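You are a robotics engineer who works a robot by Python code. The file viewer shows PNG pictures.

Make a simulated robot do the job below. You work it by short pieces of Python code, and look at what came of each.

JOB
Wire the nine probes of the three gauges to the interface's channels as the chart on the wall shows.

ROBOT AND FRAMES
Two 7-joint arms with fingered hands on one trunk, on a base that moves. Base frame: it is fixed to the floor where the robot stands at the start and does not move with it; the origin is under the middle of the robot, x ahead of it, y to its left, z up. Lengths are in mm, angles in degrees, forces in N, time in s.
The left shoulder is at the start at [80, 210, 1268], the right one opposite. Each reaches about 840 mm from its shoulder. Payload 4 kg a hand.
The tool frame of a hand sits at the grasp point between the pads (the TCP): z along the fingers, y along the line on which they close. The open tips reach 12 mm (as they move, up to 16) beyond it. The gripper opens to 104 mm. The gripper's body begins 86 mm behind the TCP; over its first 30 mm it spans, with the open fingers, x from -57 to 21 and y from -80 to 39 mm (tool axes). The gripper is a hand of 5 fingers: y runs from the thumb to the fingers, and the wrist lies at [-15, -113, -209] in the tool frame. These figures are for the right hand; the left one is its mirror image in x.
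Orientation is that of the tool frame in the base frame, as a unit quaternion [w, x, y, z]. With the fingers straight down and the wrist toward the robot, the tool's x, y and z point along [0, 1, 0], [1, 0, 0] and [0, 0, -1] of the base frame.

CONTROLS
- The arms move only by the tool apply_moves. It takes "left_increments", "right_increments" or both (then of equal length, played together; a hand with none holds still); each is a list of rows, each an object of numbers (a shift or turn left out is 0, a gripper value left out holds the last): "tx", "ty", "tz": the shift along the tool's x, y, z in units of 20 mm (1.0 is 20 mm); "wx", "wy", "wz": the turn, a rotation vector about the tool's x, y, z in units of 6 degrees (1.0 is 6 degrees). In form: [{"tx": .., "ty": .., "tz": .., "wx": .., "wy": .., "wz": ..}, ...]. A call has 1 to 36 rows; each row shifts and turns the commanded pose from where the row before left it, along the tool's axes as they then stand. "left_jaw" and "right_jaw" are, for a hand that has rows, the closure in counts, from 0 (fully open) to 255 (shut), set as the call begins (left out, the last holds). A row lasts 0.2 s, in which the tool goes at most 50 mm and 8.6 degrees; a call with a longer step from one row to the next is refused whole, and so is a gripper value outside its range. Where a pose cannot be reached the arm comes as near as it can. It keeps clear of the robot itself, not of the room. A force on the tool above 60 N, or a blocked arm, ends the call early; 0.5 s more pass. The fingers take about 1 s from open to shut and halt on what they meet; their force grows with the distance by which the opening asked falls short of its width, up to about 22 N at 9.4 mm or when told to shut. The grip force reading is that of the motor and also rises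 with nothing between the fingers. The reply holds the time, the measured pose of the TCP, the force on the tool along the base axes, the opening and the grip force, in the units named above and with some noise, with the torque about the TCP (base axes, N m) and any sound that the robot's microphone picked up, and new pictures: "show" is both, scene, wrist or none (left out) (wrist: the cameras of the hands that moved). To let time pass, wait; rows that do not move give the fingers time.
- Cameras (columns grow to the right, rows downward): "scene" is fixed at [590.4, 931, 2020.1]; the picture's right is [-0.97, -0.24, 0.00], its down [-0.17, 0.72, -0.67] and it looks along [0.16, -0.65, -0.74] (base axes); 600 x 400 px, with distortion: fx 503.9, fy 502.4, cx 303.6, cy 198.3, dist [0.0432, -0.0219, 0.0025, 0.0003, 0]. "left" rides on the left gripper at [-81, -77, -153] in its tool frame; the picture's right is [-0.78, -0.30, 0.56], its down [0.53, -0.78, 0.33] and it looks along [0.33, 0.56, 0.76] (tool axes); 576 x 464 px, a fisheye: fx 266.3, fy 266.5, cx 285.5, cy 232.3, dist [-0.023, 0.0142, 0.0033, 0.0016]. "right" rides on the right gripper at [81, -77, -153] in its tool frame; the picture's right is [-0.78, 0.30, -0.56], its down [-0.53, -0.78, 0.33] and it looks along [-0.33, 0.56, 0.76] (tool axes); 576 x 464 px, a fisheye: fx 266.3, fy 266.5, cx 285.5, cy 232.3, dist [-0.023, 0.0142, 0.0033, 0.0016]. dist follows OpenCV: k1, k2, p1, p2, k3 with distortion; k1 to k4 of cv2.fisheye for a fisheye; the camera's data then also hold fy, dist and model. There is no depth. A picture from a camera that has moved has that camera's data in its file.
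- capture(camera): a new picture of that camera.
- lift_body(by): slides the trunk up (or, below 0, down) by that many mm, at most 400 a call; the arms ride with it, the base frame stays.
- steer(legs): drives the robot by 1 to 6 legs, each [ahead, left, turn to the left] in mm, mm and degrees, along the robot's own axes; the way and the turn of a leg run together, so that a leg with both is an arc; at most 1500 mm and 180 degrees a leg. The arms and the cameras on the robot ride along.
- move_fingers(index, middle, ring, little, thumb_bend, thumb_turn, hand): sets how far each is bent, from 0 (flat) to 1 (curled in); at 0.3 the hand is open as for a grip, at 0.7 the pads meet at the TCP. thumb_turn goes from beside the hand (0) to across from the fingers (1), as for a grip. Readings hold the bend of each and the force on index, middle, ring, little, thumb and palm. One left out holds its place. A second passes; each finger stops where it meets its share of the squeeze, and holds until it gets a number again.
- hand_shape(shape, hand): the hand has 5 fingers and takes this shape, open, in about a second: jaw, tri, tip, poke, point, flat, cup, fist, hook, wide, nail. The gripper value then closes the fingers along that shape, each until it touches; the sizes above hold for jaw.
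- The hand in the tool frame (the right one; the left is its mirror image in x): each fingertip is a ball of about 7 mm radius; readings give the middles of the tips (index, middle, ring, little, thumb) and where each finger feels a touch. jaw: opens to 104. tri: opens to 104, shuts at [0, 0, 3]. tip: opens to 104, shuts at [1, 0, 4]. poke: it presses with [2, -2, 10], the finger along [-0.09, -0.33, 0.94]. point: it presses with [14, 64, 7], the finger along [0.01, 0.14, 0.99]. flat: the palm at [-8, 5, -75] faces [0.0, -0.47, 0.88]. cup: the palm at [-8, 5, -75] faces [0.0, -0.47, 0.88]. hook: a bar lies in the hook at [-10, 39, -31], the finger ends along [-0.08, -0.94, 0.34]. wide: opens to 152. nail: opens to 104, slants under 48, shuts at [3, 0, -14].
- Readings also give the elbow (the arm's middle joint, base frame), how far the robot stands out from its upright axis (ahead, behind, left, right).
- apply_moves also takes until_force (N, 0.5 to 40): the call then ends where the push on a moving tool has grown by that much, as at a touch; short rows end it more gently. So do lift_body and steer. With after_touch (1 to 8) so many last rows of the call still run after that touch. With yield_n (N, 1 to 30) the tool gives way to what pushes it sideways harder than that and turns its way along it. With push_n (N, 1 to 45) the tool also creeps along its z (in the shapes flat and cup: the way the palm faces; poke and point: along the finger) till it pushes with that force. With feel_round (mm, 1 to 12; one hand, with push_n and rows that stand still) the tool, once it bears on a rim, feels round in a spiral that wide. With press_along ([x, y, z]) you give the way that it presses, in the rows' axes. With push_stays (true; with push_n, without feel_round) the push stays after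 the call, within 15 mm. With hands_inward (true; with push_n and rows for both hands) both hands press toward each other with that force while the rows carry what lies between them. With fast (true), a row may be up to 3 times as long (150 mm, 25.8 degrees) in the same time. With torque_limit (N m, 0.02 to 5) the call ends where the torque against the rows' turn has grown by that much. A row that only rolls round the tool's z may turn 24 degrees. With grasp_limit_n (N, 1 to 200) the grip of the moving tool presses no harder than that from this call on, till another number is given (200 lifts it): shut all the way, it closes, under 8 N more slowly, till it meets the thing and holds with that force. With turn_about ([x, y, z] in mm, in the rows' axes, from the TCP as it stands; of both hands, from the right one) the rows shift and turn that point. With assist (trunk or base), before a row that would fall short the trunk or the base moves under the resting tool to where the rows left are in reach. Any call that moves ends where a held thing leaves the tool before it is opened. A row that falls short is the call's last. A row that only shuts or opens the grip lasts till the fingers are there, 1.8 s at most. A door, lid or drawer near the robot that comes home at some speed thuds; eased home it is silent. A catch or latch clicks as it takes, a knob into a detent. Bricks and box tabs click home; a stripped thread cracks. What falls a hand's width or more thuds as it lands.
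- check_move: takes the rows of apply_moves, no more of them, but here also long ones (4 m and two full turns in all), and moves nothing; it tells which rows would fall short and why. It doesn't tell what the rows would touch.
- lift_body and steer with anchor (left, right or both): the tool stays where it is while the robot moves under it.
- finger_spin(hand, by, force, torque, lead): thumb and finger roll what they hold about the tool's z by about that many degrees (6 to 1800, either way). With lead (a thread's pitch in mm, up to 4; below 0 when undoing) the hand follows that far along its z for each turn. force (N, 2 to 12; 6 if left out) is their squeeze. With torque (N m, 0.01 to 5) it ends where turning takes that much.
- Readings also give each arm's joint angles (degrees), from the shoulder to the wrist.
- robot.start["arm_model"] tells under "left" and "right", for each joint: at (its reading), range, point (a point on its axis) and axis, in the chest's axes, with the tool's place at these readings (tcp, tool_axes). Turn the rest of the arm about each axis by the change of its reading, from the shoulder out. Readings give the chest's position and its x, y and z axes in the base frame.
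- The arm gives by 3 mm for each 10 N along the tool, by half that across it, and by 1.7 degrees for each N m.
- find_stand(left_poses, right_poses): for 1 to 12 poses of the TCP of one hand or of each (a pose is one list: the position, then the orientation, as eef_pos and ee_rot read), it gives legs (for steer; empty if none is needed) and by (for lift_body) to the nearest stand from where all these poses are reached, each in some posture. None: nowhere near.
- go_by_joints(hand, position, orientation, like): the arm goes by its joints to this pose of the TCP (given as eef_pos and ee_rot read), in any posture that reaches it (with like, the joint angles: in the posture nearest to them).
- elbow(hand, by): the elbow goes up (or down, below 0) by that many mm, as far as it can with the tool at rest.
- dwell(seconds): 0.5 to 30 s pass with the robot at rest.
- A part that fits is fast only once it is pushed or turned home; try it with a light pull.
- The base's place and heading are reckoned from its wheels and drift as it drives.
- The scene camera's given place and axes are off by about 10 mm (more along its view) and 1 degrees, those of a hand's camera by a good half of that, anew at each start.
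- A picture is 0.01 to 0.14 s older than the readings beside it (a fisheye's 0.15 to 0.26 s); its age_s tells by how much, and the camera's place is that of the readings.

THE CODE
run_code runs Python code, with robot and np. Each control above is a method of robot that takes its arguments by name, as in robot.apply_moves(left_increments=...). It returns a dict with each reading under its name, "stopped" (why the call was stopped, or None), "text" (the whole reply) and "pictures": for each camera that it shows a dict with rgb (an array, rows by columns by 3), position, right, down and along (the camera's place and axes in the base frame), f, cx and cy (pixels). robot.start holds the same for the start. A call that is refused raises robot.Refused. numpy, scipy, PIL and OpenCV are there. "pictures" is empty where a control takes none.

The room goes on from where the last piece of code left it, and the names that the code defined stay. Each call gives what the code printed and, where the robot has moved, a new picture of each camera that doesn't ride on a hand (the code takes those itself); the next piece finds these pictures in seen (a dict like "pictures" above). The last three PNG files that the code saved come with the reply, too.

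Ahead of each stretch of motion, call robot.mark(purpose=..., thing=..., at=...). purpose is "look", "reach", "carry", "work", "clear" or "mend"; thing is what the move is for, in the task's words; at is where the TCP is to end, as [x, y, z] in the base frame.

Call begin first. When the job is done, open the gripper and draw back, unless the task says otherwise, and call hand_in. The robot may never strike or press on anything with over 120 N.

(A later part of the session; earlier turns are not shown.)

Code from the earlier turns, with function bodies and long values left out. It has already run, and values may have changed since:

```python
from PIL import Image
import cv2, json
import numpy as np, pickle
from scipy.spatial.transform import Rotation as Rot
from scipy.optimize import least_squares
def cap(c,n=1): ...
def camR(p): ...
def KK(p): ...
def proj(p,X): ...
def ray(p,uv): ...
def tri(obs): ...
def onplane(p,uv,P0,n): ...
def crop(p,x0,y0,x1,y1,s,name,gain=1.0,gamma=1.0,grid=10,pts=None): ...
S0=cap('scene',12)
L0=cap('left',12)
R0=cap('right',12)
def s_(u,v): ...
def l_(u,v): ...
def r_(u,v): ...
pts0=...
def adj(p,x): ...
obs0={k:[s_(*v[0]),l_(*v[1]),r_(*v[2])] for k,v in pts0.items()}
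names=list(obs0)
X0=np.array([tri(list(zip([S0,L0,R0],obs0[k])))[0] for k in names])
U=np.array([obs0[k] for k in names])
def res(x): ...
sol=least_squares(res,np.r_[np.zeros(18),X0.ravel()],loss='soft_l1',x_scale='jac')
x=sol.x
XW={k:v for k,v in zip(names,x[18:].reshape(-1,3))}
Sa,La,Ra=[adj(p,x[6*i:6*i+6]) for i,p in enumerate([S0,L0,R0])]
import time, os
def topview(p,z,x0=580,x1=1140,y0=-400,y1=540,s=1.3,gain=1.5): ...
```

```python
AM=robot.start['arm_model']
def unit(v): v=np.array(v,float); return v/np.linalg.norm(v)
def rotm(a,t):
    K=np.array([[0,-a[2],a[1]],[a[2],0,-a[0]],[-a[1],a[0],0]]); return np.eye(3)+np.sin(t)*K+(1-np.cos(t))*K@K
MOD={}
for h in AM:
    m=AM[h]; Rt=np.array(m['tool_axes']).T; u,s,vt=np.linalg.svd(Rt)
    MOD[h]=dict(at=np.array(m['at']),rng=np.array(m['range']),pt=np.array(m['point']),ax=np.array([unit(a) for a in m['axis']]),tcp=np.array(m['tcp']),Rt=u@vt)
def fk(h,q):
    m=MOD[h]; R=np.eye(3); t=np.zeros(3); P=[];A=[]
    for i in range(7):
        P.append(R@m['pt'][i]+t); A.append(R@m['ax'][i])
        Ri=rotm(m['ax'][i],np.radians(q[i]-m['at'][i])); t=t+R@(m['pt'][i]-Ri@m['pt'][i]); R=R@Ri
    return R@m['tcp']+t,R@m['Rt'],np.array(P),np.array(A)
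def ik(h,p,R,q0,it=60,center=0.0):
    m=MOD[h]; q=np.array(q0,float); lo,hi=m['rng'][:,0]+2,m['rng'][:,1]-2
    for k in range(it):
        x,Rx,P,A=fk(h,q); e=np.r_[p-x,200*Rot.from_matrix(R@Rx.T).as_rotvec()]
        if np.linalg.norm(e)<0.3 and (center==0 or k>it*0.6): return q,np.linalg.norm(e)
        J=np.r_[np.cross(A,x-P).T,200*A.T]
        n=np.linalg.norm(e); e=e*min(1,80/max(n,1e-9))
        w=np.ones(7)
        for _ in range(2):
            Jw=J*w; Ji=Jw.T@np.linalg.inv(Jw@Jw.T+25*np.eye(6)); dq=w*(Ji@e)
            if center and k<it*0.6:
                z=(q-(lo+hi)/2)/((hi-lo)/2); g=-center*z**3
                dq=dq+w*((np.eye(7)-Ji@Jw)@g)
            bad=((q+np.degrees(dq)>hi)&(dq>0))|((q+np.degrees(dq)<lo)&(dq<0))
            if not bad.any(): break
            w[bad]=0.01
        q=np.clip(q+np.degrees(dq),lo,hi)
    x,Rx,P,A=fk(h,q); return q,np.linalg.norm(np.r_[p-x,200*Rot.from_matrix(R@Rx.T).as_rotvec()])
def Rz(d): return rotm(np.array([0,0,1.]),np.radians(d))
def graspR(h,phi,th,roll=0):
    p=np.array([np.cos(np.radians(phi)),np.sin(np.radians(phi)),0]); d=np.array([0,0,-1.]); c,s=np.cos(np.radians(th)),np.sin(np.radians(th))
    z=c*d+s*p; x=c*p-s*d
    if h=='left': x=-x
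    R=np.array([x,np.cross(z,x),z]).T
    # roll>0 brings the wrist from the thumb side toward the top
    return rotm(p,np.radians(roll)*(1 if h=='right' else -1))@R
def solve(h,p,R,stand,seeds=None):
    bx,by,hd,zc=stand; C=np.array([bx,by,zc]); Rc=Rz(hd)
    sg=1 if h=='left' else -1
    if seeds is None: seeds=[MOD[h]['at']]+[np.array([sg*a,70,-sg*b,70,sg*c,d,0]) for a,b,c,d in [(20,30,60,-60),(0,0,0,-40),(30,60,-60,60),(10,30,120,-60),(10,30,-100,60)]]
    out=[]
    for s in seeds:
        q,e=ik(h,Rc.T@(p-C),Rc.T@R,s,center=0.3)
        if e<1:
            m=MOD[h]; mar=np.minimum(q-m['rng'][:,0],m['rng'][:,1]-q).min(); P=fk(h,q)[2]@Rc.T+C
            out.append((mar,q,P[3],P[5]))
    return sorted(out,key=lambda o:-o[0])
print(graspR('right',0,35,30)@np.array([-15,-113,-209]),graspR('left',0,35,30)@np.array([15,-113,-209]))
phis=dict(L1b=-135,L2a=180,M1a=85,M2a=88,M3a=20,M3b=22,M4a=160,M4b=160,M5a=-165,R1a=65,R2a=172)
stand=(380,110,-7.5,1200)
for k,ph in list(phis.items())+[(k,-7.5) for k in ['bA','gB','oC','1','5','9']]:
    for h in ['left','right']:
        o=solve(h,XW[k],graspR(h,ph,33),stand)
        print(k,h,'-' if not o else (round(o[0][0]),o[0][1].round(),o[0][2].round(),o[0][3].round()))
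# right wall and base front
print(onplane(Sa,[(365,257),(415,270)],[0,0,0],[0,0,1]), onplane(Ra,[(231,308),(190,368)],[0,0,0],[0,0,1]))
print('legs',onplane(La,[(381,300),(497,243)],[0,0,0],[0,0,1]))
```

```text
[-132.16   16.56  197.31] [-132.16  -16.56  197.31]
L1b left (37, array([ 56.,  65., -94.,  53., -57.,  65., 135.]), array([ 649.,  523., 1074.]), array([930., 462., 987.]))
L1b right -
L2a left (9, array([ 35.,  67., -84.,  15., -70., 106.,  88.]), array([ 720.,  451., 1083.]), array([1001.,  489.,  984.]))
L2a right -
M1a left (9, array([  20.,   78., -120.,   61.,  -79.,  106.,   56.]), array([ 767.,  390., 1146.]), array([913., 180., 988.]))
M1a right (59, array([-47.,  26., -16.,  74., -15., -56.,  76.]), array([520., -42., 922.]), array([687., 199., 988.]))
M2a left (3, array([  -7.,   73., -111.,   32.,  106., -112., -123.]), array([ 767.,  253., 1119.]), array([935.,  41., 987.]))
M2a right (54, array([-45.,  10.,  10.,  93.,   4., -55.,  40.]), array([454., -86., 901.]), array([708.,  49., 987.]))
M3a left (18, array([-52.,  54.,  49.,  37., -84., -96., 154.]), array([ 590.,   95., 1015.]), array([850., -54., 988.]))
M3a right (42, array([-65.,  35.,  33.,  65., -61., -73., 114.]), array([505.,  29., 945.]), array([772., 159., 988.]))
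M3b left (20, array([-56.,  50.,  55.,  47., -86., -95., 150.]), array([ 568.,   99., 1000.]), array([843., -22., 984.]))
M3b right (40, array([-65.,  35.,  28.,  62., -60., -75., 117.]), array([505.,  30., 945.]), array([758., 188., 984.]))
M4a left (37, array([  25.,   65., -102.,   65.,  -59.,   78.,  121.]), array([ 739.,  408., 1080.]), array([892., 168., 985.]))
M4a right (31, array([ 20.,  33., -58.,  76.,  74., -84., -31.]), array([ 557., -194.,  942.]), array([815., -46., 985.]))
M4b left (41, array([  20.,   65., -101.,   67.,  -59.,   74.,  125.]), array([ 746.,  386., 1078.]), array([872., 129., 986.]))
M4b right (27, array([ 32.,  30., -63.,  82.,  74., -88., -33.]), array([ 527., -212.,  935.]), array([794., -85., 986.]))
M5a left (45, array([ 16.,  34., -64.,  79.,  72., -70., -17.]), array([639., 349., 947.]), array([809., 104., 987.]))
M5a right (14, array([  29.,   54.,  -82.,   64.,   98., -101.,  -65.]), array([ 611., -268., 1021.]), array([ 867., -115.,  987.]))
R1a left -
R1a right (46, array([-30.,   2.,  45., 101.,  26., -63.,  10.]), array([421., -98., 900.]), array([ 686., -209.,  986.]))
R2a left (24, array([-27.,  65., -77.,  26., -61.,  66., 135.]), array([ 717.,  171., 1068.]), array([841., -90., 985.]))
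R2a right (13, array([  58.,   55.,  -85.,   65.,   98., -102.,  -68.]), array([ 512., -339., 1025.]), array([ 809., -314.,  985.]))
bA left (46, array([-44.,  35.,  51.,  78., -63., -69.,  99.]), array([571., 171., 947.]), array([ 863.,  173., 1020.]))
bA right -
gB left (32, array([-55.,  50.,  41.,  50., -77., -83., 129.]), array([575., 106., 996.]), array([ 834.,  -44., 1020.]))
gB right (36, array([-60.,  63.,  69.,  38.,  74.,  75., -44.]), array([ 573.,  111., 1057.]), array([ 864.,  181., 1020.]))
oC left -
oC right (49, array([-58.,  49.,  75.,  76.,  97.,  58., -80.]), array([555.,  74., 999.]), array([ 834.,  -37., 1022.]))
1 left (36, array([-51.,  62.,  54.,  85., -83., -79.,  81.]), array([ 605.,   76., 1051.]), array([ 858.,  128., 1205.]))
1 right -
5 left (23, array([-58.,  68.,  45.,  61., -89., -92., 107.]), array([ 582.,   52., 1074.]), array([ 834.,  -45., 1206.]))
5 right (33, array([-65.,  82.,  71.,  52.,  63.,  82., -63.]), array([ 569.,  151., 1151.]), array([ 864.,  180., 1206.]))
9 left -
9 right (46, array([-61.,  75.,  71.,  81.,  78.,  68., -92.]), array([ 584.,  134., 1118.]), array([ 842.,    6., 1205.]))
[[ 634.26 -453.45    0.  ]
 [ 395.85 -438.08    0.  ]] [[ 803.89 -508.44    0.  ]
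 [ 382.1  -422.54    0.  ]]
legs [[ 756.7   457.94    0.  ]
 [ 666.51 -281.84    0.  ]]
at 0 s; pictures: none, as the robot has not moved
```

```python
jobs=[('L1b','left',-135,0),('L2a','left',180,0),('M4a','left',160,0),('M3b','left',22,0),('M1a','right',85,0),('M2a','right',88,0),('M3a','right',20,0),('M5a','right',-165,0),('M5a','left',-165,0),('R1a','right',65,0),('R2a','right',172,0),('R2a','left',172,0),
('bA','left',-7.5,0),('bC','left',-7.5,0),('bC','right',-7.5,15),('gA','right',-7.5,0),('gC','left',-7.5,0),('oA','right',-7.5,0),('oC','right',-7.5,0),('1','left',-7.5,0),('6','left',-7.5,0),('4','right',-7.5,0),('9','right',-7.5,0)]
for stand in [(420,140,-7.5,1268),(430,140,-7.5,1220),(460,130,-7.5,1268)]:
    print(stand)
    for k,h,ph,ro in jobs:
        o=solve(h,XW[k],graspR(h,ph,33,ro),stand)
        print('  ',k,h,'-' if not o else (round(o[0][0]),o[0][1].round(),o[0][2].round()))
```

```text
(420, 140, -7.5, 1268)
   L1b left (40, array([ 59.,  56., -98.,  56., -62.,  58., 132.]), array([ 665.,  543., 1102.]))
   L2a left (18, array([ 40.,  59., -89.,  25., -70.,  97.,  91.]), array([ 730.,  491., 1115.]))
   M4a left (42, array([  21.,   54., -100.,   61.,  -68.,   73.,  120.]), array([ 759.,  412., 1098.]))
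   M3b left (18, array([ -22.,   66., -116.,   36., -109.,   97.,   19.]), array([ 774.,  215., 1156.]))
   M1a right (63, array([-44.,  15., -21.,  75., -20., -47.,  83.]), array([520., -51., 973.]))
   M2a right (56, array([-46.,  -2.,  10.,  91.,   6., -42.,  39.]), array([445., -94., 969.]))
   M3a right (44, array([-62.,  22.,  25.,  67., -55., -71., 123.]), array([516.,   2., 983.]))
   M5a right (17, array([-34.,  70., 125.,  63.,  91.,  98.,  43.]), array([ 716.,   63., 1175.]))
   M5a left (53, array([  7.,  25., -59.,  71.,  66., -62., -22.]), array([642., 354., 993.]))
   R1a right (53, array([-27.,  -8.,  44.,  94.,  39., -52.,  -1.]), array([413., -84., 972.]))
   R2a right (15, array([ -4.,  68., 122.,  59.,  88., 100.,  40.]), array([ 751.,  -82., 1166.]))
   R2a left -
   bA left (44, array([-49.,  23.,  44.,  75., -59., -71., 115.]), array([572., 241., 988.]))
   bC left (39, array([-55.,  30.,  43.,  67., -66., -76., 124.]), array([ 575.,  207., 1002.]))
   bC right (21, array([-60.,  63.,  69.,  23.,  81.,  71., -25.]), array([ 615.,  140., 1125.]))
   gA right (33, array([-63.,  56.,  68.,  35.,  77.,  74., -35.]), array([ 592.,  131., 1093.]))
   gC left (24, array([ -34.,   69., -114.,   26., -120.,   87.,   -6.]), array([ 749.,  164., 1171.]))
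   oA right (45, array([-59.,  31.,  54.,  70., -69., -70., 119.]), array([ 546.,   42., 1004.]))
   oC right (51, array([-56.,  27.,  61.,  78., -64., -63., 108.]), array([541.,  27., 997.]))
   1 left (34, array([-60.,  50.,  56.,  89., -78., -81.,  91.]), array([ 591.,  126., 1065.]))
   6 left (19, array([-63.,  64.,  42.,  50., -86., -96., 125.]), array([ 597.,   84., 1123.]))
   4 right (35, array([-72.,  74.,  75.,  58.,  66.,  79., -58.]), array([ 572.,  188., 1180.]))
   9 right (42, array([-65.,  62.,  75.,  92.,  90.,  64., -95.]), array([ 592.,  153., 1124.]))
(430, 140, -7.5, 1220)
   L1b left (35, array([  62.,   66., -107.,   67.,  -53.,   53.,  137.]), array([ 676.,  573., 1103.]))
   L2a left (20, array([ 49.,  65., -97.,  42., -63.,  95., 100.]), array([ 725.,  531., 1095.]))
   M4a left (42, array([  24.,   62., -105.,   72.,  -62.,   70.,  126.]), array([ 785.,  430., 1085.]))
   M3b left (16, array([-65.,  48.,  60.,  49., -86., -97., 156.]), array([ 582.,  124., 1014.]))
   M1a right (59, array([-44.,  15., -22.,  84., -18., -56.,  80.]), array([531., -50., 926.]))
   M2a right (46, array([-44.,  -2.,   7., 101.,   4., -51.,  42.]), array([453., -96., 921.]))
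   M3a right (38, array([-69.,  22.,  31.,  77., 125.,  76., -65.]), array([517.,  10., 936.]))
   M5a right (17, array([ 42.,  52., -92.,  74.,  97., -98., -66.]), array([ 615., -273., 1034.]))
   M5a left (50, array([ 12.,  28., -65.,  81.,  65., -65., -12.]), array([664., 365., 952.]))
   R1a right (43, array([-16.,  -7.,  37., 104.,  36., -61.,   3.]), array([424., -76., 924.]))
   R2a right (14, array([  69.,   55.,  -94.,   70.,   99., -101.,  -73.]), array([ 516., -324., 1049.]))
   R2a left (24, array([-33.,  62., -77.,  26., -62.,  60., 137.]), array([ 746.,  181., 1077.]))
   bA left (39, array([-52.,  25.,  46.,  84., -59., -76., 108.]), array([578., 232., 942.]))
   bC left (34, array([-60.,  32.,  46.,  76., -67., -81., 117.]), array([577., 196., 958.]))
   bC right (35, array([-67.,  65.,  72.,  37.,  82.,  73., -34.]), array([ 597.,  163., 1087.]))
   gA right (37, array([-70.,  58.,  71.,  48.,  77.,  76., -44.]), array([ 579.,  150., 1054.]))
   gC left (26, array([-60.,  53.,  38.,  39., -77., -89., 141.]), array([ 609.,  120., 1026.]))
   oA right (40, array([-63.,  33.,  57.,  79., -69., -75., 111.]), array([551.,  56., 962.]))
   oC right (47, array([-60.,  30.,  65.,  87., -64., -67.,  99.]), array([552.,  43., 955.]))
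   1 left (32, array([-62.,  57.,  56.,  92., -84., -83.,  85.]), array([ 604.,  102., 1046.]))
   6 left (16, array([-65.,  68.,  43.,  53., -90., -99., 119.]), array([ 600.,   72., 1094.]))
   4 right (32, array([-75.,  78.,  73.,  62.,  64.,  82., -63.]), array([ 575.,  197., 1153.]))
   9 right (41, array([ -66.,   69.,   74.,   96.,   85.,   66., -100.]), array([ 607.,  168., 1109.]))
(460, 130, -7.5, 1268)
   L1b left (38, array([  67.,   58., -109.,   66.,  -58.,   53.,  132.]), array([ 678.,  560., 1118.]))
   L2a left (22, array([ 52.,  59., -98.,  42., -68.,  93.,  96.]), array([ 733.,  522., 1117.]))
   M4a left (43, array([  28.,   50., -102.,   72.,  -76.,   72.,  125.]), array([ 774.,  427., 1079.]))
   M3b left (17, array([ -19.,   68., -121.,   49., -105.,   98.,   29.]), array([ 824.,  216., 1167.]))
   M1a right (62, array([-45.,  12., -26.,  78., -25., -50.,  90.]), array([551., -68., 971.]))
   M2a right (51, array([-42.,  -7.,  -0.,  96.,  -1., -41.,  48.]), array([ 461., -122.,  973.]))
   M3a right (37, array([-62.,  16.,  15.,  73., -51., -78., 128.]), array([543., -34., 975.]))
   M5a right (20, array([ 46.,  44., -95.,  73.,  89., -95., -69.]), array([ 617., -269., 1052.]))
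   M5a left (52, array([ 15.,  18., -65.,  80.,  59., -63., -20.]), array([644., 356., 981.]))
   R1a right (47, array([-28., -19.,  40., 100.,  42., -46.,   4.]), array([ 400., -116.,  989.]))
   R2a right (18, array([ -6.,  69., 125.,  69.,  87.,  97.,  32.]), array([ 793.,  -79., 1171.]))
   R2a left (24, array([-34.,  56., -76.,  26., -64.,  55., 135.]), array([ 761.,  177., 1098.]))
   bA left (38, array([-48.,  13.,  34.,  84., -52., -77., 118.]), array([585., 277., 973.]))
   bC left (32, array([-58.,  21.,  37.,  76., -59., -83., 126.]), array([591., 236., 983.]))
   bC right (34, array([-70.,  59.,  72.,  36.,  84.,  72., -28.]), array([ 608.,  146., 1110.]))
   gA right (34, array([-73.,  52.,  70.,  46.,  81.,  76., -37.]), array([ 589.,  128., 1078.]))
   gC left (26, array([-64.,  46.,  38.,  41., -74., -87., 146.]), array([ 618.,  129., 1049.]))
   oA right (38, array([-67.,  23.,  52.,  78., -64., -77., 121.]), array([549.,   9., 987.]))
   oC right (40, array([-53.,  13.,  43.,  86., -52., -75., 114.]), array([537., -42., 973.]))
   1 left (31, array([-67.,  45.,  57.,  99., -77., -84.,  89.]), array([ 602.,  127., 1047.]))
   6 left (18, array([-71.,  60.,  46.,  61., -88., -97., 121.]), array([ 598.,   77., 1105.]))
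   4 right (27, array([-80.,  70.,  72.,  66.,  70.,  82., -60.]), array([ 575.,  182., 1160.]))
   9 right (36, array([-68.,  47.,  64., 101., -78., -79.,  85.]), array([ 598.,  106., 1058.]))
at 0 s; pictures: none, as the robot has not moved
```

```python
LOG=[]
def show(r,hands=('left','right'),full=False):
    print('t',r['time'],'stopped',r['stopped'])
    for h in hands:
        if h+'_eef_pos' not in r: continue
        print(h,'pos',r[h+'_eef_pos'],'F',r[h+'_force'],'w',r[h+'_width'],'gf',r[h+'_grasp_force'],'ff',r[h+'_finger forces'],'q',r[h+'_joint angles'],'elb',r[h+'_elbow'])
        if full: print('   bend',r[h+'_bend'],'tips',r[h+'_fingertips'])
robot.mark(purpose='reach',thing='plug of the first lead',at=[921,292,819])
r=robot.hand_shape(shape='tip',hand='left'); 
r=robot.hand_shape(shape='tip',hand='right'); print(r['text']); ST=r
S1=cap('scene',8); L1=cap('left',8); R1=cap('right',8)
crop(S1,380,0,600,260,4,'a.png',gain=1.6); crop(L1,100,130,400,430,3,'b.png',gain=1.5,gamma=0.8,grid=20,pts=proj(L1,np.array(r['left_eef_pos'])+np.array(r['left_fingertips'])@Rot.from_quat(r['left_ee_rot'],scalar_first=True).as_matrix().T))
```

```text
time: 1.8
left_eef_pos: [511.1, 284.5, 1345.4]
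left_ee_rot: [0.0, 0.707, 0.707, -0.001]
left_force: [-0.9, -0.5, 0.1]
left_wrist_torque: [-0.03, 0.01, -0.04]
left_width: 103.9
left_grasp_force: 0.1
left_shape: tip
left_bend: [0.3, 0.93, 0.95, 0.96, 0.3, 0.97]
left_finger forces: [0.1, 0.0, 0.1, 0.0, 0.0, 0.0]
left_fingertips: [[-1.1, 57.8, 1.5], [9.0, -4.1, -47.3], [25.2, -6.0, -54.9], [36.2, -9.0, -62.2], [-0.6, -60.0, 2.4]]
left_joint angles: [43.5, 100.1, -33.4, 79.5, 65.5, -115.5, 24.1]
left_elbow: [289.9, 424.2, 1302.5]
right_eef_pos: [482.2, -99.6, 1295.0]
right_ee_rot: [0.0, 0.707, 0.707, -0.001]
right_force: [0.4, 0.3, 0.1]
right_wrist_torque: [-0.01, 0.03, 0.02]
right_width: 102.9
right_grasp_force: 0.1
right_shape: tip
right_bend: [0.31, 0.9, 0.92, 0.92, 0.3, 0.97]
right_finger forces: [0.0, 0.0, 0.0, 0.1, 0.0, 0.0]
right_fingertips: [[0.8, 58.7, 3.3], [-8.7, -4.4, -43.2], [-24.2, -8.5, -50.7], [-36.7, -8.5, -55.2], [-0.2, -59.0, 2.3]]
right_joint angles: [-49.5, 91.8, 34.3, 93.1, -67.7, -115.5, -28.2]
right_elbow: [268.5, 24.4, 1257.5]
trunk travel left (down, up): [-643.0, 197.0]
robot x, y, heading: [3.1, 0.0, -0.0]
stands out: [580.0, 270.0, 499.0, 299.0]
chest position: [4.6, 1.7, 1268.1]
chest axes: [[1.0, 0.0, -0.0027], [0.0, 1.0, -0.0013], [0.0027, 0.0013, 1.0]]
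at 2 s; pictures: scene, a.png, b.png
```

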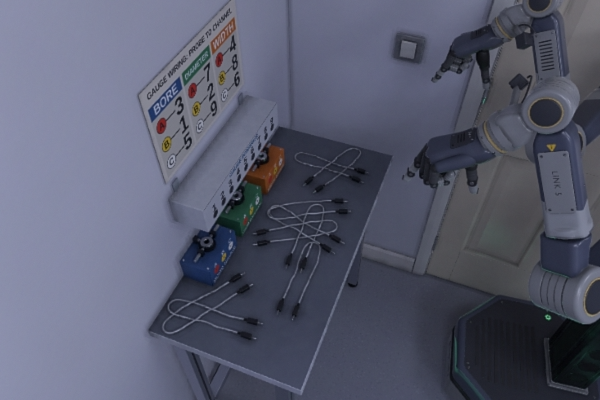

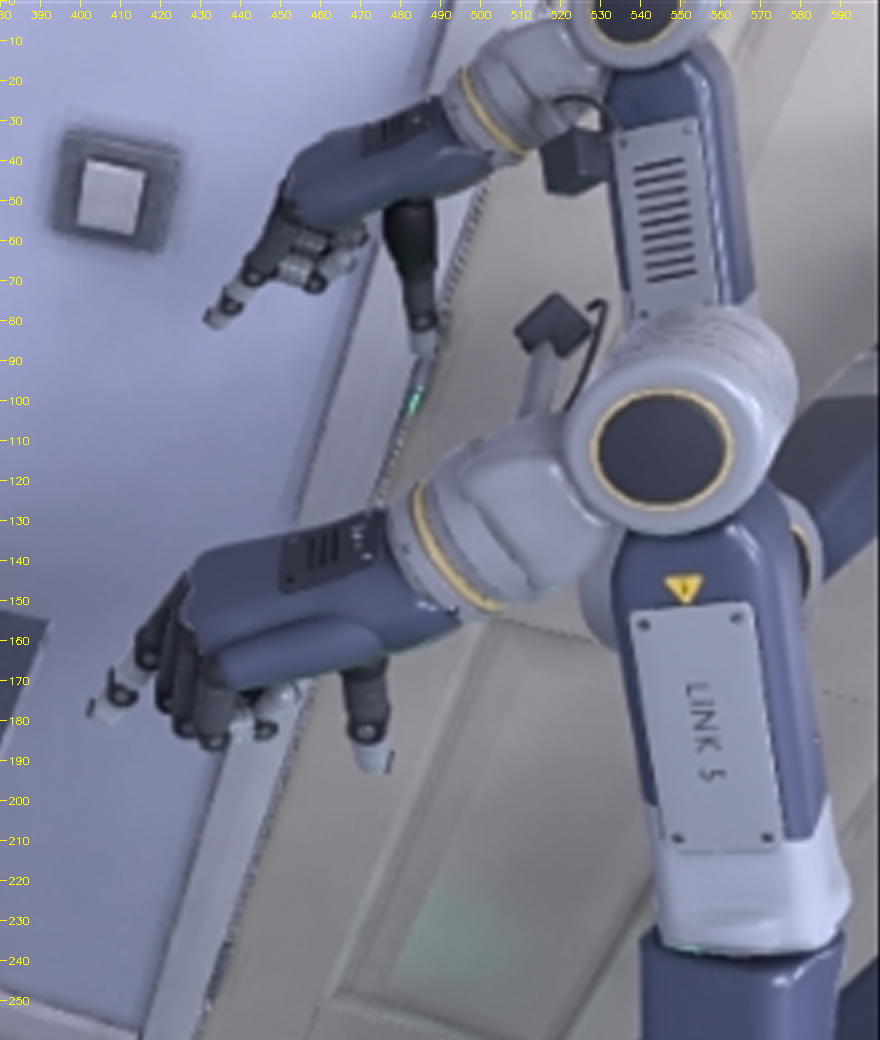

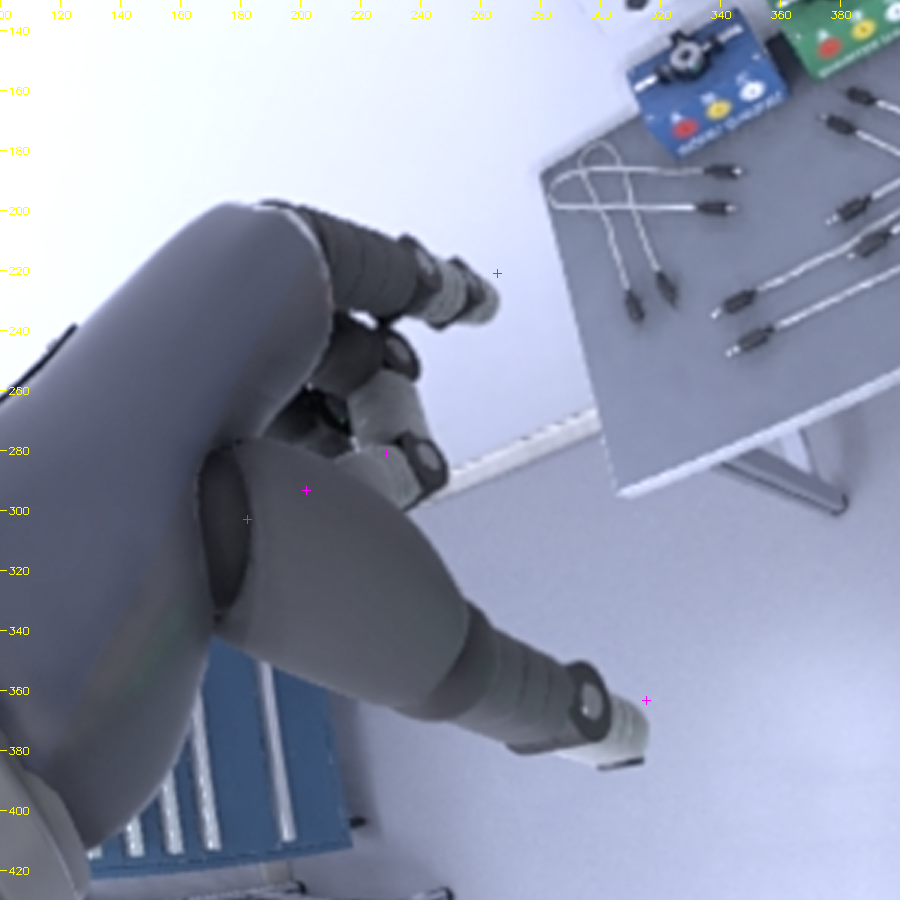

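```python
r=robot.capture(camera='left'); print(r.keys()); print(r['text'][:600])
def pose(r,h): return np.array(r[h+'_eef_pos'],float),Rot.from_quat(r[h+'_ee_rot'],scalar_first=True).as_matrix()
pl,Rl=pose(ST,'left'); pr,Rr=pose(ST,'right')
for nm,uv,xt in [('idx',(404.5,177.5),-1),('thumb',(473.5,190),0),('litPIP',(433.5,185),52),('litDIP',(446.5,182),48),('ringPIP',(426.5,182),36),('midPIP',(423,175),18),('idxDIP',(411,173),6),('idxPIP',(417,163),5),('thIP',(471.5,183),8)]:
    X=onplane(Sa,uv,pl+Rl[:,0]*xt,Rl[:,0])[0]; print(nm,Rl.T@(X-pl))
for h,p,(pp,RR) in [('left',L1,(pl,Rl)),('right',R1,(pr,Rr))]: print(h,RR.T@(p['position']-pp),(RR.T@camR(p)).T.round(4).tolist())
robot.mark(purpose='reach',thing='table with the gauges and leads',at=[981,352,1345])
r=robot.steer(legs=[[425,163,-7.5]]); print(r['text']); ST2=r
```

```text
dict_keys(['stopped', 'text', 'taken', 'pictures'])
taken
idx [-1.   56.62  1.41]
thumb [  0.   -65.1    1.64]
litPIP [ 52.    10.15 -47.57]
litDIP [ 48.    -9.03 -55.76]
ringPIP [ 36.    20.71 -35.19]
midPIP [ 18.    27.69 -32.26]
idxDIP [  6.    47.6  -19.97]
idxPIP [  5.    41.52 -45.75]
thIP [  8.   -55.85 -22.96]
left [ -81.12  -74.92 -152.18] [[-0.7767, -0.2972, 0.5554], [0.535, -0.7767, 0.3324], [0.3326, 0.5553, 0.7623]]
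right [  80.39  -75.21 -151.91] [[-0.7755, 0.296, -0.5577], [-0.5355, -0.7764, 0.3325], [-0.3346, 0.5564, 0.7605]]
time: 5.0
left_eef_pos: [980.3, 348.1, 1346.3]
left_ee_rot: [0.001, 0.751, 0.66, -0.001]
left_force: [0.1, -0.2, -0.4]
left_wrist_torque: [-0.03, 0.02, -0.02]
left_width: 103.9
left_grasp_force: 0.0
left_shape: tip
left_bend: [0.3, 0.93, 0.95, 0.96, 0.3, 0.97]
left_finger forces: [0.1, 0.1, 0.0, 0.1, 0.1, 0.0]
left_fingertips: [[-1.1, 57.8, 1.5], [9.0, -4.1, -47.3], [25.2, -6.0, -54.9], [36.2, -9.0, -62.2], [-0.6, -60.0, 2.4]]
left_joint angles: [43.6, 100.2, -33.4, 79.6, 65.6, -115.6, 24.2]
left_elbow: [779.1, 516.5, 1302.8]
right_eef_pos: [902.4, -30.1, 1296.6]
right_ee_rot: [0.0, 0.751, 0.66, 0.0]
right_force: [0.5, -0.2, -0.6]
right_wrist_torque: [0.02, 0.01, -0.01]
right_width: 103.6
right_grasp_force: 0.0
right_shape: tip
right_bend: [0.3, 0.93, 0.95, 0.96, 0.3, 0.97]
right_finger forces: [0.0, 0.0, 0.0, 0.0, 0.0, 0.1]
right_fingertips: [[1.6, 58.1, 1.5], [-9.2, -4.4, -47.0], [-25.2, -7.3, -54.8], [-35.2, -9.2, -61.8], [0.3, -59.8, 2.2]]
right_joint angles: [-49.5, 91.9, 34.2, 93.1, -67.7, -115.6, -28.3]
right_elbow: [706.9, 128.6, 1262.0]
trunk travel left (down, up): [-643.0, 197.0]
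robot x, y, heading: [438.7, 138.1, -7.4]
stands out: [578.0, 270.0, 499.0, 300.0]
chest position: [439.6, 133.9, 1269.1]
chest axes: [[0.9915, -0.1299, -0.0015], [0.1299, 0.9915, -0.0006], [0.0015, 0.0004, 1.0]]
at 5 s; pictures: scene
```

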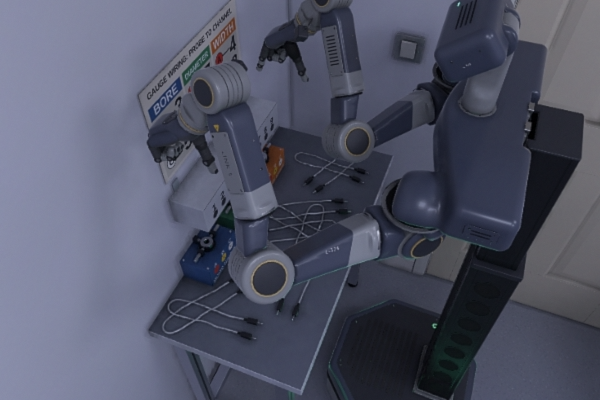

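```python
L2=cap('left',12); R2=cap('right',12); S2=cap('scene',8)
SK=['1','2','3','4','5','6','7','8','9','bA','bB','bC','gA','gB','gC','oA','oB','oC']
crop(L2,176,100,576,464,3,'a.png',gain=1.3,grid=20,pts=proj(L2,[XW[k] for k in SK]))
crop(R2,0,100,400,464,3,'b.png',gain=1.4,grid=20,pts=proj(R2,[XW[k] for k in SK]))
```

```text
at 5 s; pictures: a.png, b.png
```

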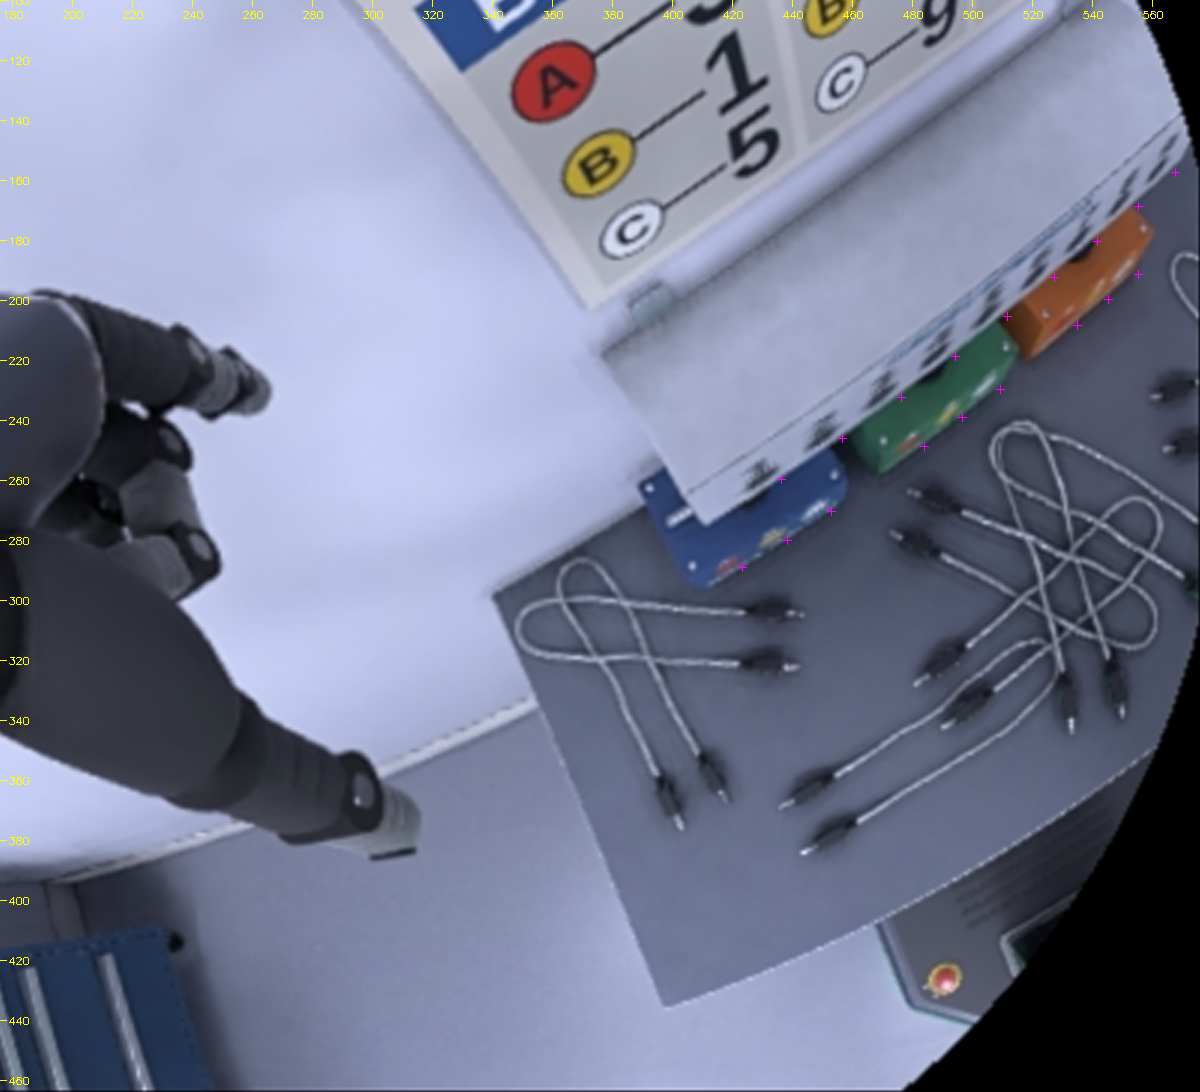

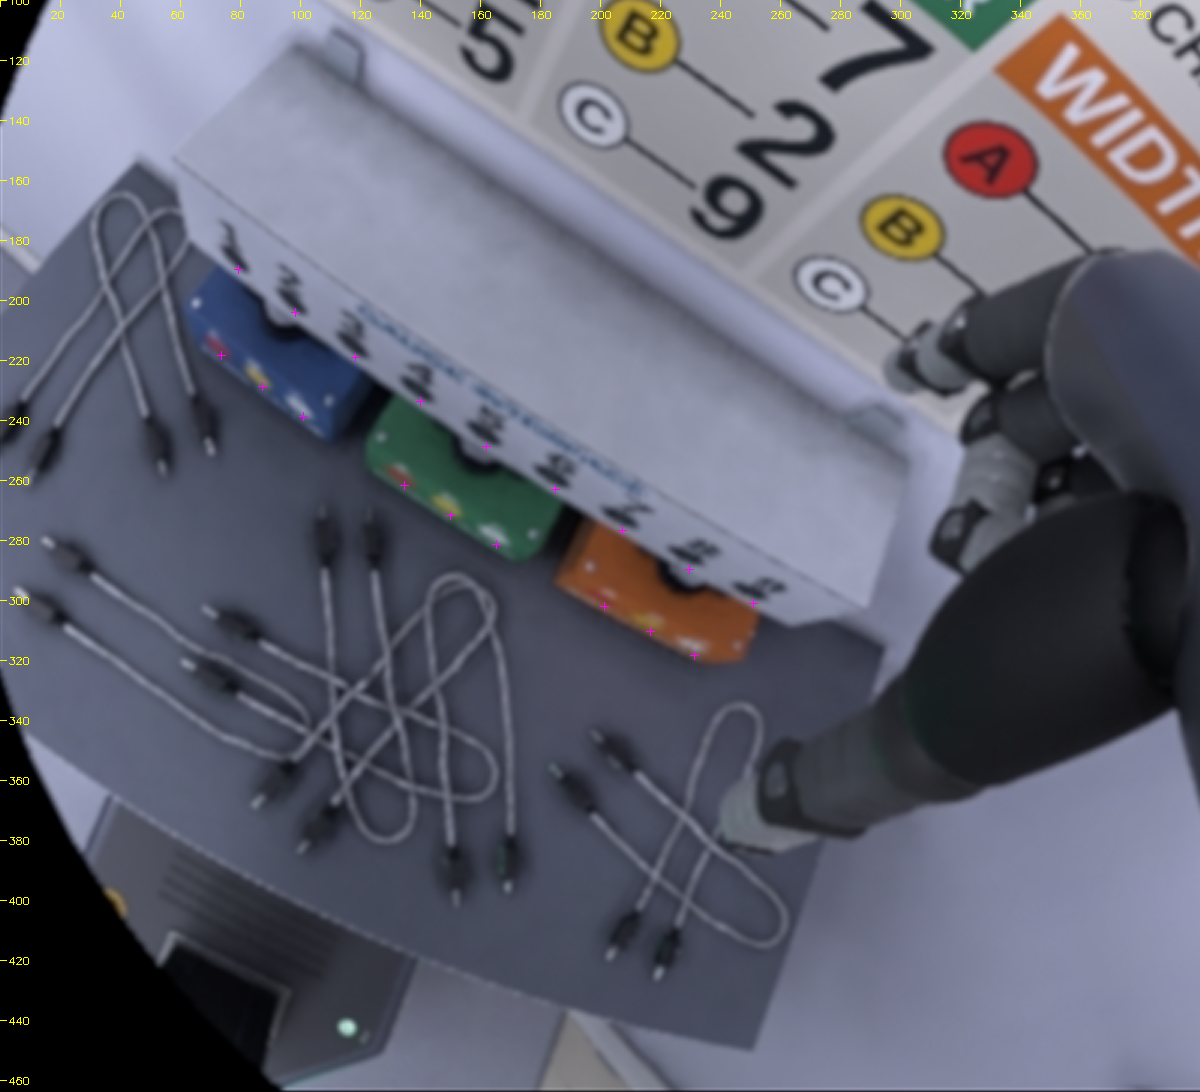

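```python
MOUNT={'left':(np.array([-81.1,-74.9,-152.2]),np.array([[-0.7767,-0.2972,0.5554],[0.535,-0.7767,0.3324],[0.3326,0.5553,0.7623]]).T),
       'right':(np.array([81.1,-74.9,-152.2]),np.array([[-0.7767,0.2972,-0.5554],[-0.535,-0.7767,0.3324],[-0.3326,0.5553,0.7623]]).T)}
for h,p in [('left',L2),('right',R2)]:
    pp,RR=pose(ST2,h); print(h,RR.T@(p['position']-pp),(RR.T@camR(p)).T.round(4).tolist())
for h,p in [('left',L0),('right',R0)]:
    pp,RR=pose(robot.start,h); print(h,RR.T@(p['position']-pp),(RR.T@camR(p)).T.round(4).tolist())
print(np.array([robot.capture(camera='left')['pictures']['left']['position'] for _ in range(4)]))
```

```text
left [ -80.22  -75.75 -151.99] [[-0.7744, -0.2975, 0.5583], [0.5368, -0.7761, 0.331], [0.3348, 0.5561, 0.7607]]
right [  82.51  -76.84 -153.5 ] [[-0.7756, 0.294, -0.5586], [-0.5336, -0.7781, 0.3314], [-0.3372, 0.5551, 0.7604]]
left [ -81.32  -75.02 -152.08] [[-0.7761, -0.2966, 0.5564], [0.5353, -0.7764, 0.3327], [0.3334, 0.556, 0.7614]]
right [  80.19  -75.31 -151.91] [[-0.7759, 0.2958, -0.5572], [-0.5354, -0.7759, 0.3336], [-0.3337, 0.5572, 0.7604]]
[[ 894.9  278.7 1498.5]
 [ 894.9  278.7 1498.5]
 [ 894.9  278.7 1498.5]
 [ 894.9  278.7 1498.5]]
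at 5 s; pictures: none, as the robot has not moved
```

```python
def ortho(R):
    u,s,vt=np.linalg.svd(R); return u@vt
_Rl=ortho(np.array([[-0.776,-0.297,0.5565],[0.5355,-0.7765,0.3323],[0.3336,0.5558,0.7614]]).T)
_Rr=ortho(np.array([[-0.776,0.297,-0.5565],[-0.5355,-0.7765,0.3323],[-0.3336,0.5558,0.7614]]).T)
MOUNT={'left':(np.array([-81.,-76,-152.5]),_Rl),'right':(np.array([81.,-76,-152.5]),_Rr)}
def toolpose(p,h):
    R=camR(p)@MOUNT[h][1].T; return p['position']-R@MOUNT[h][0],R
def corr(p,x):   # correction in camera's own axes
    q=dict(p); R0_=camR(p); R=R0_@Rot.from_rotvec(x[:3]).as_matrix()
    q['right'],q['down'],q['along']=R.T; q['position']=p['position']+R0_@x[3:6]; return q
def shift(p,d):  # odometry frame change: dx,dy,dz,dheading about (900,50)
    q=dict(p); Rr=Rz(d[3]); c=np.array([900,50,0.]); R=Rr@camR(p); q['right'],q['down'],q['along']=R.T
    q['position']=Rr@(p['position']-c)+c+d[:3]; return q
VIEWS=[]  # dict(cam,p,stand,obs{name:(u,v,sig)},tips[(xyz,uv,sig)])
def addview(cam,p,stand,obs,tips=(),sig=0.4):
    VIEWS.append(dict(cam=cam,p={k:v for k,v in p.items() if k!='rgb'},stand=stand,obs={k:(v[0],v[1],v[2] if len(v)>2 else sig) for k,v in obs.items()},tips=list(tips)))
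for i,(c,p) in enumerate([('scene',S0),('left',L0),('right',R0)]):
    addview(c,p,0,{k:v[i] for k,v in obs0.items()})
oL={'L1a':(770,610),'L1b':(764,660),'L2a':(711,773),'L2b':(669,798),'M1a':(812,787),'M1b':(835,833),'M2a':(943,661),'M2b':(970,704),'M3a':(940,500),'M3b':(917,545),'M4a':(1067,696),'M4b':(1115,685),'R1a':(1175,387),'tBL':(495,597),'tFL':(668,1005),'cDC':(840,83),
'1':(757,480),'2':(822,437),'3':(880,396),'4':(935,357),'5':(986,318),'bA':(729,567),'bB':(773,540),'bC':(817,512),'gA':(908,444),'gB':(947,415),'gC':(985,385)}
oR={'L1a':(204,418),'L1b':(157,440),'L2a':(46,447),'M1a':(72,558),'M1b':(44,607),'M2a':(237,624),'M2b':(213,677),'M3a':(374,540),'M3b':(325,540),'M4a':(279,778),'M4b':(321,822),'M5a':(453,869),'M5b':(509,858),'R1a':(615,753),'R1b':(576,791),'R2a':(625,929),'R2b':(666,949),'tBL':(138,160),'tFR':(753,1049),'cDC':(593,115),
'1':(236,261),'2':(291,305),'3':(353,350),'4':(419,394),'5':(486,437),'6':(556,480),'7':(625,521),'8':(692,560),'9':(758,597),'bA':(216,347),'bB':(256,376),'bC':(298,405),'gA':(400,476),'gB':(446,505),'gC':(494,535),'oA':(600,597),'oB':(645,622),'oC':(691,646)}
ftL=np.array(ST2['left_fingertips']); ftR=np.array(ST2['right_fingertips'])
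addview('left',L2,1,{k:(176+u/3,100+v/3) for k,(u,v) in oL.items()},[(ftL[0],(258.5,230),1.5),(ftL[4],(306,374.5),1.5)],sig=0.6)
addview('right',R2,1,{k:(u/3,100+v/3) for k,(u,v) in oR.items()},[(ftR[0],(303,222.5),1.5),(ftR[4],(250,372.5),1.5)],sig=0.6)
CAL={'scene':np.zeros(6),'left':np.zeros(6),'right':np.zeros(6)}; DR={0:np.zeros(4)}; CUR=1
PT=dict(XW)
from scipy.sparse import lil_matrix
def bundle(verbose=True,usetips=True):
    global PT
    cnt={}
    for v in VIEWS:
        for k in v['obs']: cnt[k]=cnt.get(k,0)+1
    names=[k for k in cnt if cnt[k]>=2]; idx={k:i for i,k in enumerate(names)}
    for k in names:
        if k not in PT: PT[k]=tri([(cam_of(v),v['obs'][k][:2]) for v in VIEWS if k in v['obs']])[0]
    st=sorted({v['stand'] for v in VIEWS}-{CUR}); nv=len(VIEWS); cams=['scene','left','right']
    o1=18; o2=o1+4*len(st); o3=o2+6*nv
    x0=np.r_[np.concatenate([CAL[c] for c in cams]),np.concatenate([DR.get(s,np.zeros(4)) for s in st]),np.concatenate([v.get('e',np.zeros(6)) for v in VIEWS]),np.array([PT[k] for k in names]).ravel()]
    def res(x,det=False):
        X=x[o3:].reshape(-1,3); r=[]; D=[]
        for i,c in enumerate(cams):
            sa,sp=(np.radians(0.8),8) if i==0 else (np.radians(0.5),5)
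            r+= [x[6*i:6*i+3]/sa,x[6*i+3:6*i+6]/sp]
        for j,s in enumerate(st): r.append(x[o1+4*j:o1+4*j+4]/np.array([8,8,0.5,0.6]))
        for j,v in enumerate(VIEWS):
            ci=cams.index(v['cam']); e=x[o2+6*j:o2+6*j+6]; r+=[e[:3]/np.radians(0.08),e[3:]/0.4]
            p0=corr(v['p'],x[6*ci:6*ci+6]); p=corr(p0,e)
            if v['stand']!=CUR: jj=st.index(v['stand']); p=shift(p,x[o1+4*jj:o1+4*jj+4])
            ks=[k for k in v['obs'] if k in idx]; O=np.array([v['obs'][k] for k in ks])
            d=proj(p,X[[idx[k] for k in ks]])-O[:,:2]; r.append((d/O[:,2:]).ravel()); dt=[]
            for xyz,uv,sg in (v['tips'] if usetips else []):
                tp,tR=toolpose(v['p'],v['cam']); dd=proj(p0,tp+tR@xyz)[0]-uv; r.append(dd/sg); dt.append(dd)
            D.append((ks,d,dt))
        # rows of sockets are level
        zi=X[[idx[k] for k in SK[:9]],2]; zg=X[[idx[k] for k in SK[9:]],2]; r+=[(zi-zi.mean())/0.2,(zg-zg.mean())/0.2]
        return D if det else np.concatenate(r)
    sol=least_squares(res,x0,loss='soft_l1',f_scale=1.5,x_scale='jac',max_nfev=25); x=sol.x
    for i,c in enumerate(cams): CAL[c]=x[6*i:6*i+6]
    for j,s in enumerate(st): DR[s]=x[o1+4*j:o1+4*j+4]
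    for j,v in enumerate(VIEWS): v['e']=x[o2+6*j:o2+6*j+6]
    for k in names: PT[k]=x[o3+3*idx[k]:o3+3*idx[k]+3]
    if verbose:
        for c in cams: print(c,np.degrees(CAL[c][:3]),CAL[c][3:])
        print('drift',DR)
        for v,(ks,d,dt) in zip(VIEWS,res(x,True)):
            n=np.linalg.norm(d,axis=1); print(v['cam'],v['stand'],len(ks),'rms %.2f'%np.sqrt((n**2).mean()),'worst',ks[n.argmax()],'%.1f'%n.max(),'e',np.degrees(v['e'][:3]),v['e'][3:],'tips',np.array(dt).ravel())
def cam_of(v):
    p=corr(corr(v['p'],CAL[v['cam']]),v.get('e',np.zeros(6)))
    return p if v['stand']==CUR else shift(p,DR[v['stand']])
def CC(p,c): 
    q=corr(p,CAL[c]); return shift(q,DR[0]) if c=='scene' else q
t0=time.time(); bundle(); print(time.time()-t0)
for k in PT: print(k,PT[k])
```

```text
scene [-1.41 -0.41  0.01] [-8.86  8.34 -3.04]
left [-0.1  -0.24  0.12] [ 7.04 -8.83  0.59]
right [ 0.04  0.49 -0.19] [ 0.82 -3.25  7.78]
drift {0: array([ 0.74,  2.77, -0.01,  0.26])}
scene 0 40 rms 0.35 worst tFL 0.9 e [-0.01 -0.    0.  ] [-0.02  0.02 -0.01] tips []
left 0 40 rms 0.32 worst M4b 0.8 e [-0.05 -0.08 -0.05] [-0.03  0.08  0.25] tips []
right 0 40 rms 0.36 worst tFR 0.9 e [0.02 0.06 0.1 ] [ 0.22  0.09 -0.13] tips []
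left 1 27 rms 0.75 worst tFL 1.6 e [0.04 0.08 0.05] [ 0.11 -0.1  -0.3 ] tips [ 0.03  0.54 -0.43 -0.84]
right 1 38 rms 0.82 worst 9 2.7 e [-0.01 -0.04 -0.1 ] [-0.25 -0.15  0.12] tips [-0.94  0.96  1.12 -0.54]
8.776667356491089
1 [1010.83  223.3  1029.37]
2 [1004.9   179.   1029.39]
3 [ 999.04  135.13 1029.39]
4 [ 993.64   91.46 1029.4 ]
5 [ 988.17   47.74 1029.41]
6 [ 982.99    3.39 1029.39]
7 [ 977.35  -40.06 1029.39]
8 [ 971.68  -84.   1029.4 ]
9 [ 966.04 -127.82 1029.39]
bA [1016.42  269.63  841.75]
bB [1011.13  227.32  841.76]
bC [1006.33  185.36  841.78]
gA [994.19  90.52 841.73]
gB [989.17  48.88 841.74]
gC [984.13   6.47 841.76]
oA [971.95 -88.82 841.74]
oB [ 966.47 -130.53  841.75]
oC [ 961.11 -172.44  841.76]
tBL [1137.22  462.65  795.38]
tFR [ 610.98 -338.78  795.35]
tFL [713.6  514.35 797.2 ]
L1a [968.58 263.03 807.24]
L1b [936.09 291.32 805.18]
L2a [886.19 376.56 804.16]
L2b [888.86 418.16 802.23]
M1a [823.51 314.56 806.35]
M1b [779.75 319.16 805.26]
M2a [840.04 169.15 805.44]
M2b [796.38 171.92 806.21]
M3a [945.6   92.69 807.17]
M3b [931.26 128.76 804.88]
M4a [746.58 101.19 804.09]
M4b [726.19  61.84 804.68]
M5a [727.94 -43.82 806.93]
M5b [748.55 -85.84 801.5 ]
R1a [ 858.85 -148.99  803.63]
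R1b [ 818.79 -122.16  804.22]
R2a [ 713.11 -192.34  803.89]
R2b [ 702.18 -231.21  805.19]
cDC [1089.01   72.19 1175.74]
at 5 s; pictures: none, as the robot has not moved
```

```python
from scipy.spatial.transform import Slerp
from scipy.interpolate import CubicSpline, PchipInterpolator
ST=ST2
def upd(r):
    global ST
    if 'left_eef_pos' in r: ST=r
    return r
def cur(h): return pose(ST,h)
def path(p0,R0,wps,v=38,w=6.8,n=None,blend=True):
    # smooth path through waypoints [(p,R),...]; returns list of poses (one per row)
    ps=[p0]+[np.array(a,float) for a,b in wps]; Rs=[R0]+[b for a,b in wps]
    L=[max(np.linalg.norm(ps[i+1]-ps[i])/v,np.degrees(Rot.from_matrix(Rs[i].T@Rs[i+1]).magnitude())/w,1e-3) for i in range(len(ps)-1)]
    s=np.r_[0,np.cumsum(L)]
    fp=PchipInterpolator(s,np.array(ps)) if blend and len(ps)>2 else (lambda t:np.array([np.interp(t,s,np.array(ps)[:,k]) for k in range(3)]).T)
    sl=Slerp(s,Rot.from_matrix(np.array(Rs)))
    N=n or max(1,int(np.ceil(s[-1]+ (1.5 if s[-1]>2 else 0))))
    while True:
        wt=np.ones(N)
        if N>=4: wt[0]=wt[-1]=0.45; 
        if N>=7: wt[1]=wt[-2]=0.85
        t=np.clip(np.cumsum(wt)/wt.sum()*s[-1],0,s[-1]); P_=fp(t); R_=sl(t).as_matrix()
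        out=list(zip(P_,R_)); rows=torows(p0,R0,out)
        if max(np.linalg.norm([r['tx'],r['ty'],r['tz']]) for r in rows)*20<49 and max(np.linalg.norm([r['wx'],r['wy'],r['wz']]) for r in rows)*6<8.5: return out
        N+=1
def torows(p,R,poses):
    rows=[]
    for q,S in poses:
        t=R.T@(q-p)/20; w=np.degrees(Rot.from_matrix(R.T@S).as_rotvec())/6
        rows.append(dict(tx=float(t[0]),ty=float(t[1]),tz=float(t[2]),wx=float(w[0]),wy=float(w[1]),wz=float(w[2]))); p,R=q,S
    return rows
def plan(left=None,right=None,**kw):
    W={h:w for h,w in (('left',left),('right',right)) if w}
    Ps={h:path(*cur(h),W[h],**kw) for h in W}
    while len({len(p) for p in Ps.values()})>1:
        N=max(len(p) for p in Ps.values()); kw['n']=N; Ps={h:path(*cur(h),W[h],**kw) for h in W}
    return Ps,{h+'_increments':torows(*cur(h),Ps[h]) for h in Ps}
def chest():
    return np.array(ST['chest position']),ortho(np.array(ST['chest axes']).T)
def track(h,poses,q=None,center=0.05):
    C,Rc=chest(); q=np.array(ST[h+'_joint angles']) if q is None else q; out=[]
    for p,R in poses:
        q,e=ik(h,Rc.T@(p-C),Rc.T@R,q,it=12,center=center); P_=fk(h,q)[2]@Rc.T+C; out.append((q,e,P_[3],P_[5]))
    return out
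Ps,inc=plan(left=[((890,360,1150),graspR('left',-120,20)),((885,340,950),graspR('left',-140,33))],right=[((810,-90,1130),graspR('right',70,20)),((810,-140,950),graspR('right',60,33))])
print(len(Ps['left']))
for h in Ps:
    for (q,e,el,wr) in track(h,Ps[h])[::2]: print(h,q.round(),round(e,1),el.round(),wr.round())
print(robot.check_move(**inc)['text'])
```

```text
13
left [  49.   99.  -37.   83.   72. -111.   26.] 0.0 [ 759.  537. 1301.] [ 863.  389. 1542.]
left [  59.   89.  -38.   95.   83. -106.   25.] 0.0 [ 718.  574. 1246.] [ 838.  428. 1481.]
left [  68.   76.  -43.  103.   89. -100.   17.] 0.0 [ 671.  588. 1183.] [ 827.  464. 1408.]
left [ 74.  64. -50. 103.  91. -96.   4.] 0.0 [ 635.  578. 1126.] [ 838.  493. 1331.]
left [ 76.  55. -58.  97.  90. -94.  -9.] 0.0 [ 617.  560. 1090.] [ 863.  506. 1254.]
left [ 75.  49. -64.  88.  89. -93. -23.] 0.0 [ 611.  540. 1065.] [ 890.  510. 1173.]
left [ 72.  46. -66.  80.  90. -92. -32.] 0.0 [ 615.  528. 1055.] [ 909.  508. 1117.]
right [ -54.   93.   40.   97.  -72. -111.  -31.] 0.0 [ 685.  141. 1270.] [ 776.  -39. 1493.]
right [ -60.   92.   48.  113.  -76. -106.  -37.] 0.0 [ 657.  163. 1266.] [ 730.  -71. 1440.]
right [ -63.   92.   59.  127.  -72. -100.  -44.] 0.0 [ 644.  171. 1268.] [ 691. -105. 1378.]
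right [-59.  91.  77. 134. -58. -95. -51.] 0.0 [ 658.  162. 1270.] [ 673. -135. 1311.]
right [-53.  86.  97. 135. -38. -92. -57.] 0.0 [ 684.  141. 1250.] [ 664. -159. 1241.]
right [-46.  77. 115. 130. -18. -92. -62.] 0.0 [ 705.  113. 1210.] [ 654. -180. 1167.]
right [-44.  69. 123. 124.  -7. -91. -62.] 0.0 [ 706.   97. 1172.] [ 648. -193. 1117.]
every row is in reach
left fingertips at the last pose, as now bent (base frame): [[921.0, 296.0, 948.0], [908.0, 365.0, 984.0], [919.0, 379.0, 982.0], [928.0, 389.0, 982.0], [846.0, 387.0, 948.0]]
right fingertips at the last pose, as now bent (base frame): [[860.0, -167.0, 949.0], [789.0, -166.0, 985.0], [777.0, -180.0, 983.0], [769.0, -190.0, 983.0], [757.0, -109.0, 949.0]]
at 5 s; pictures: scene
```

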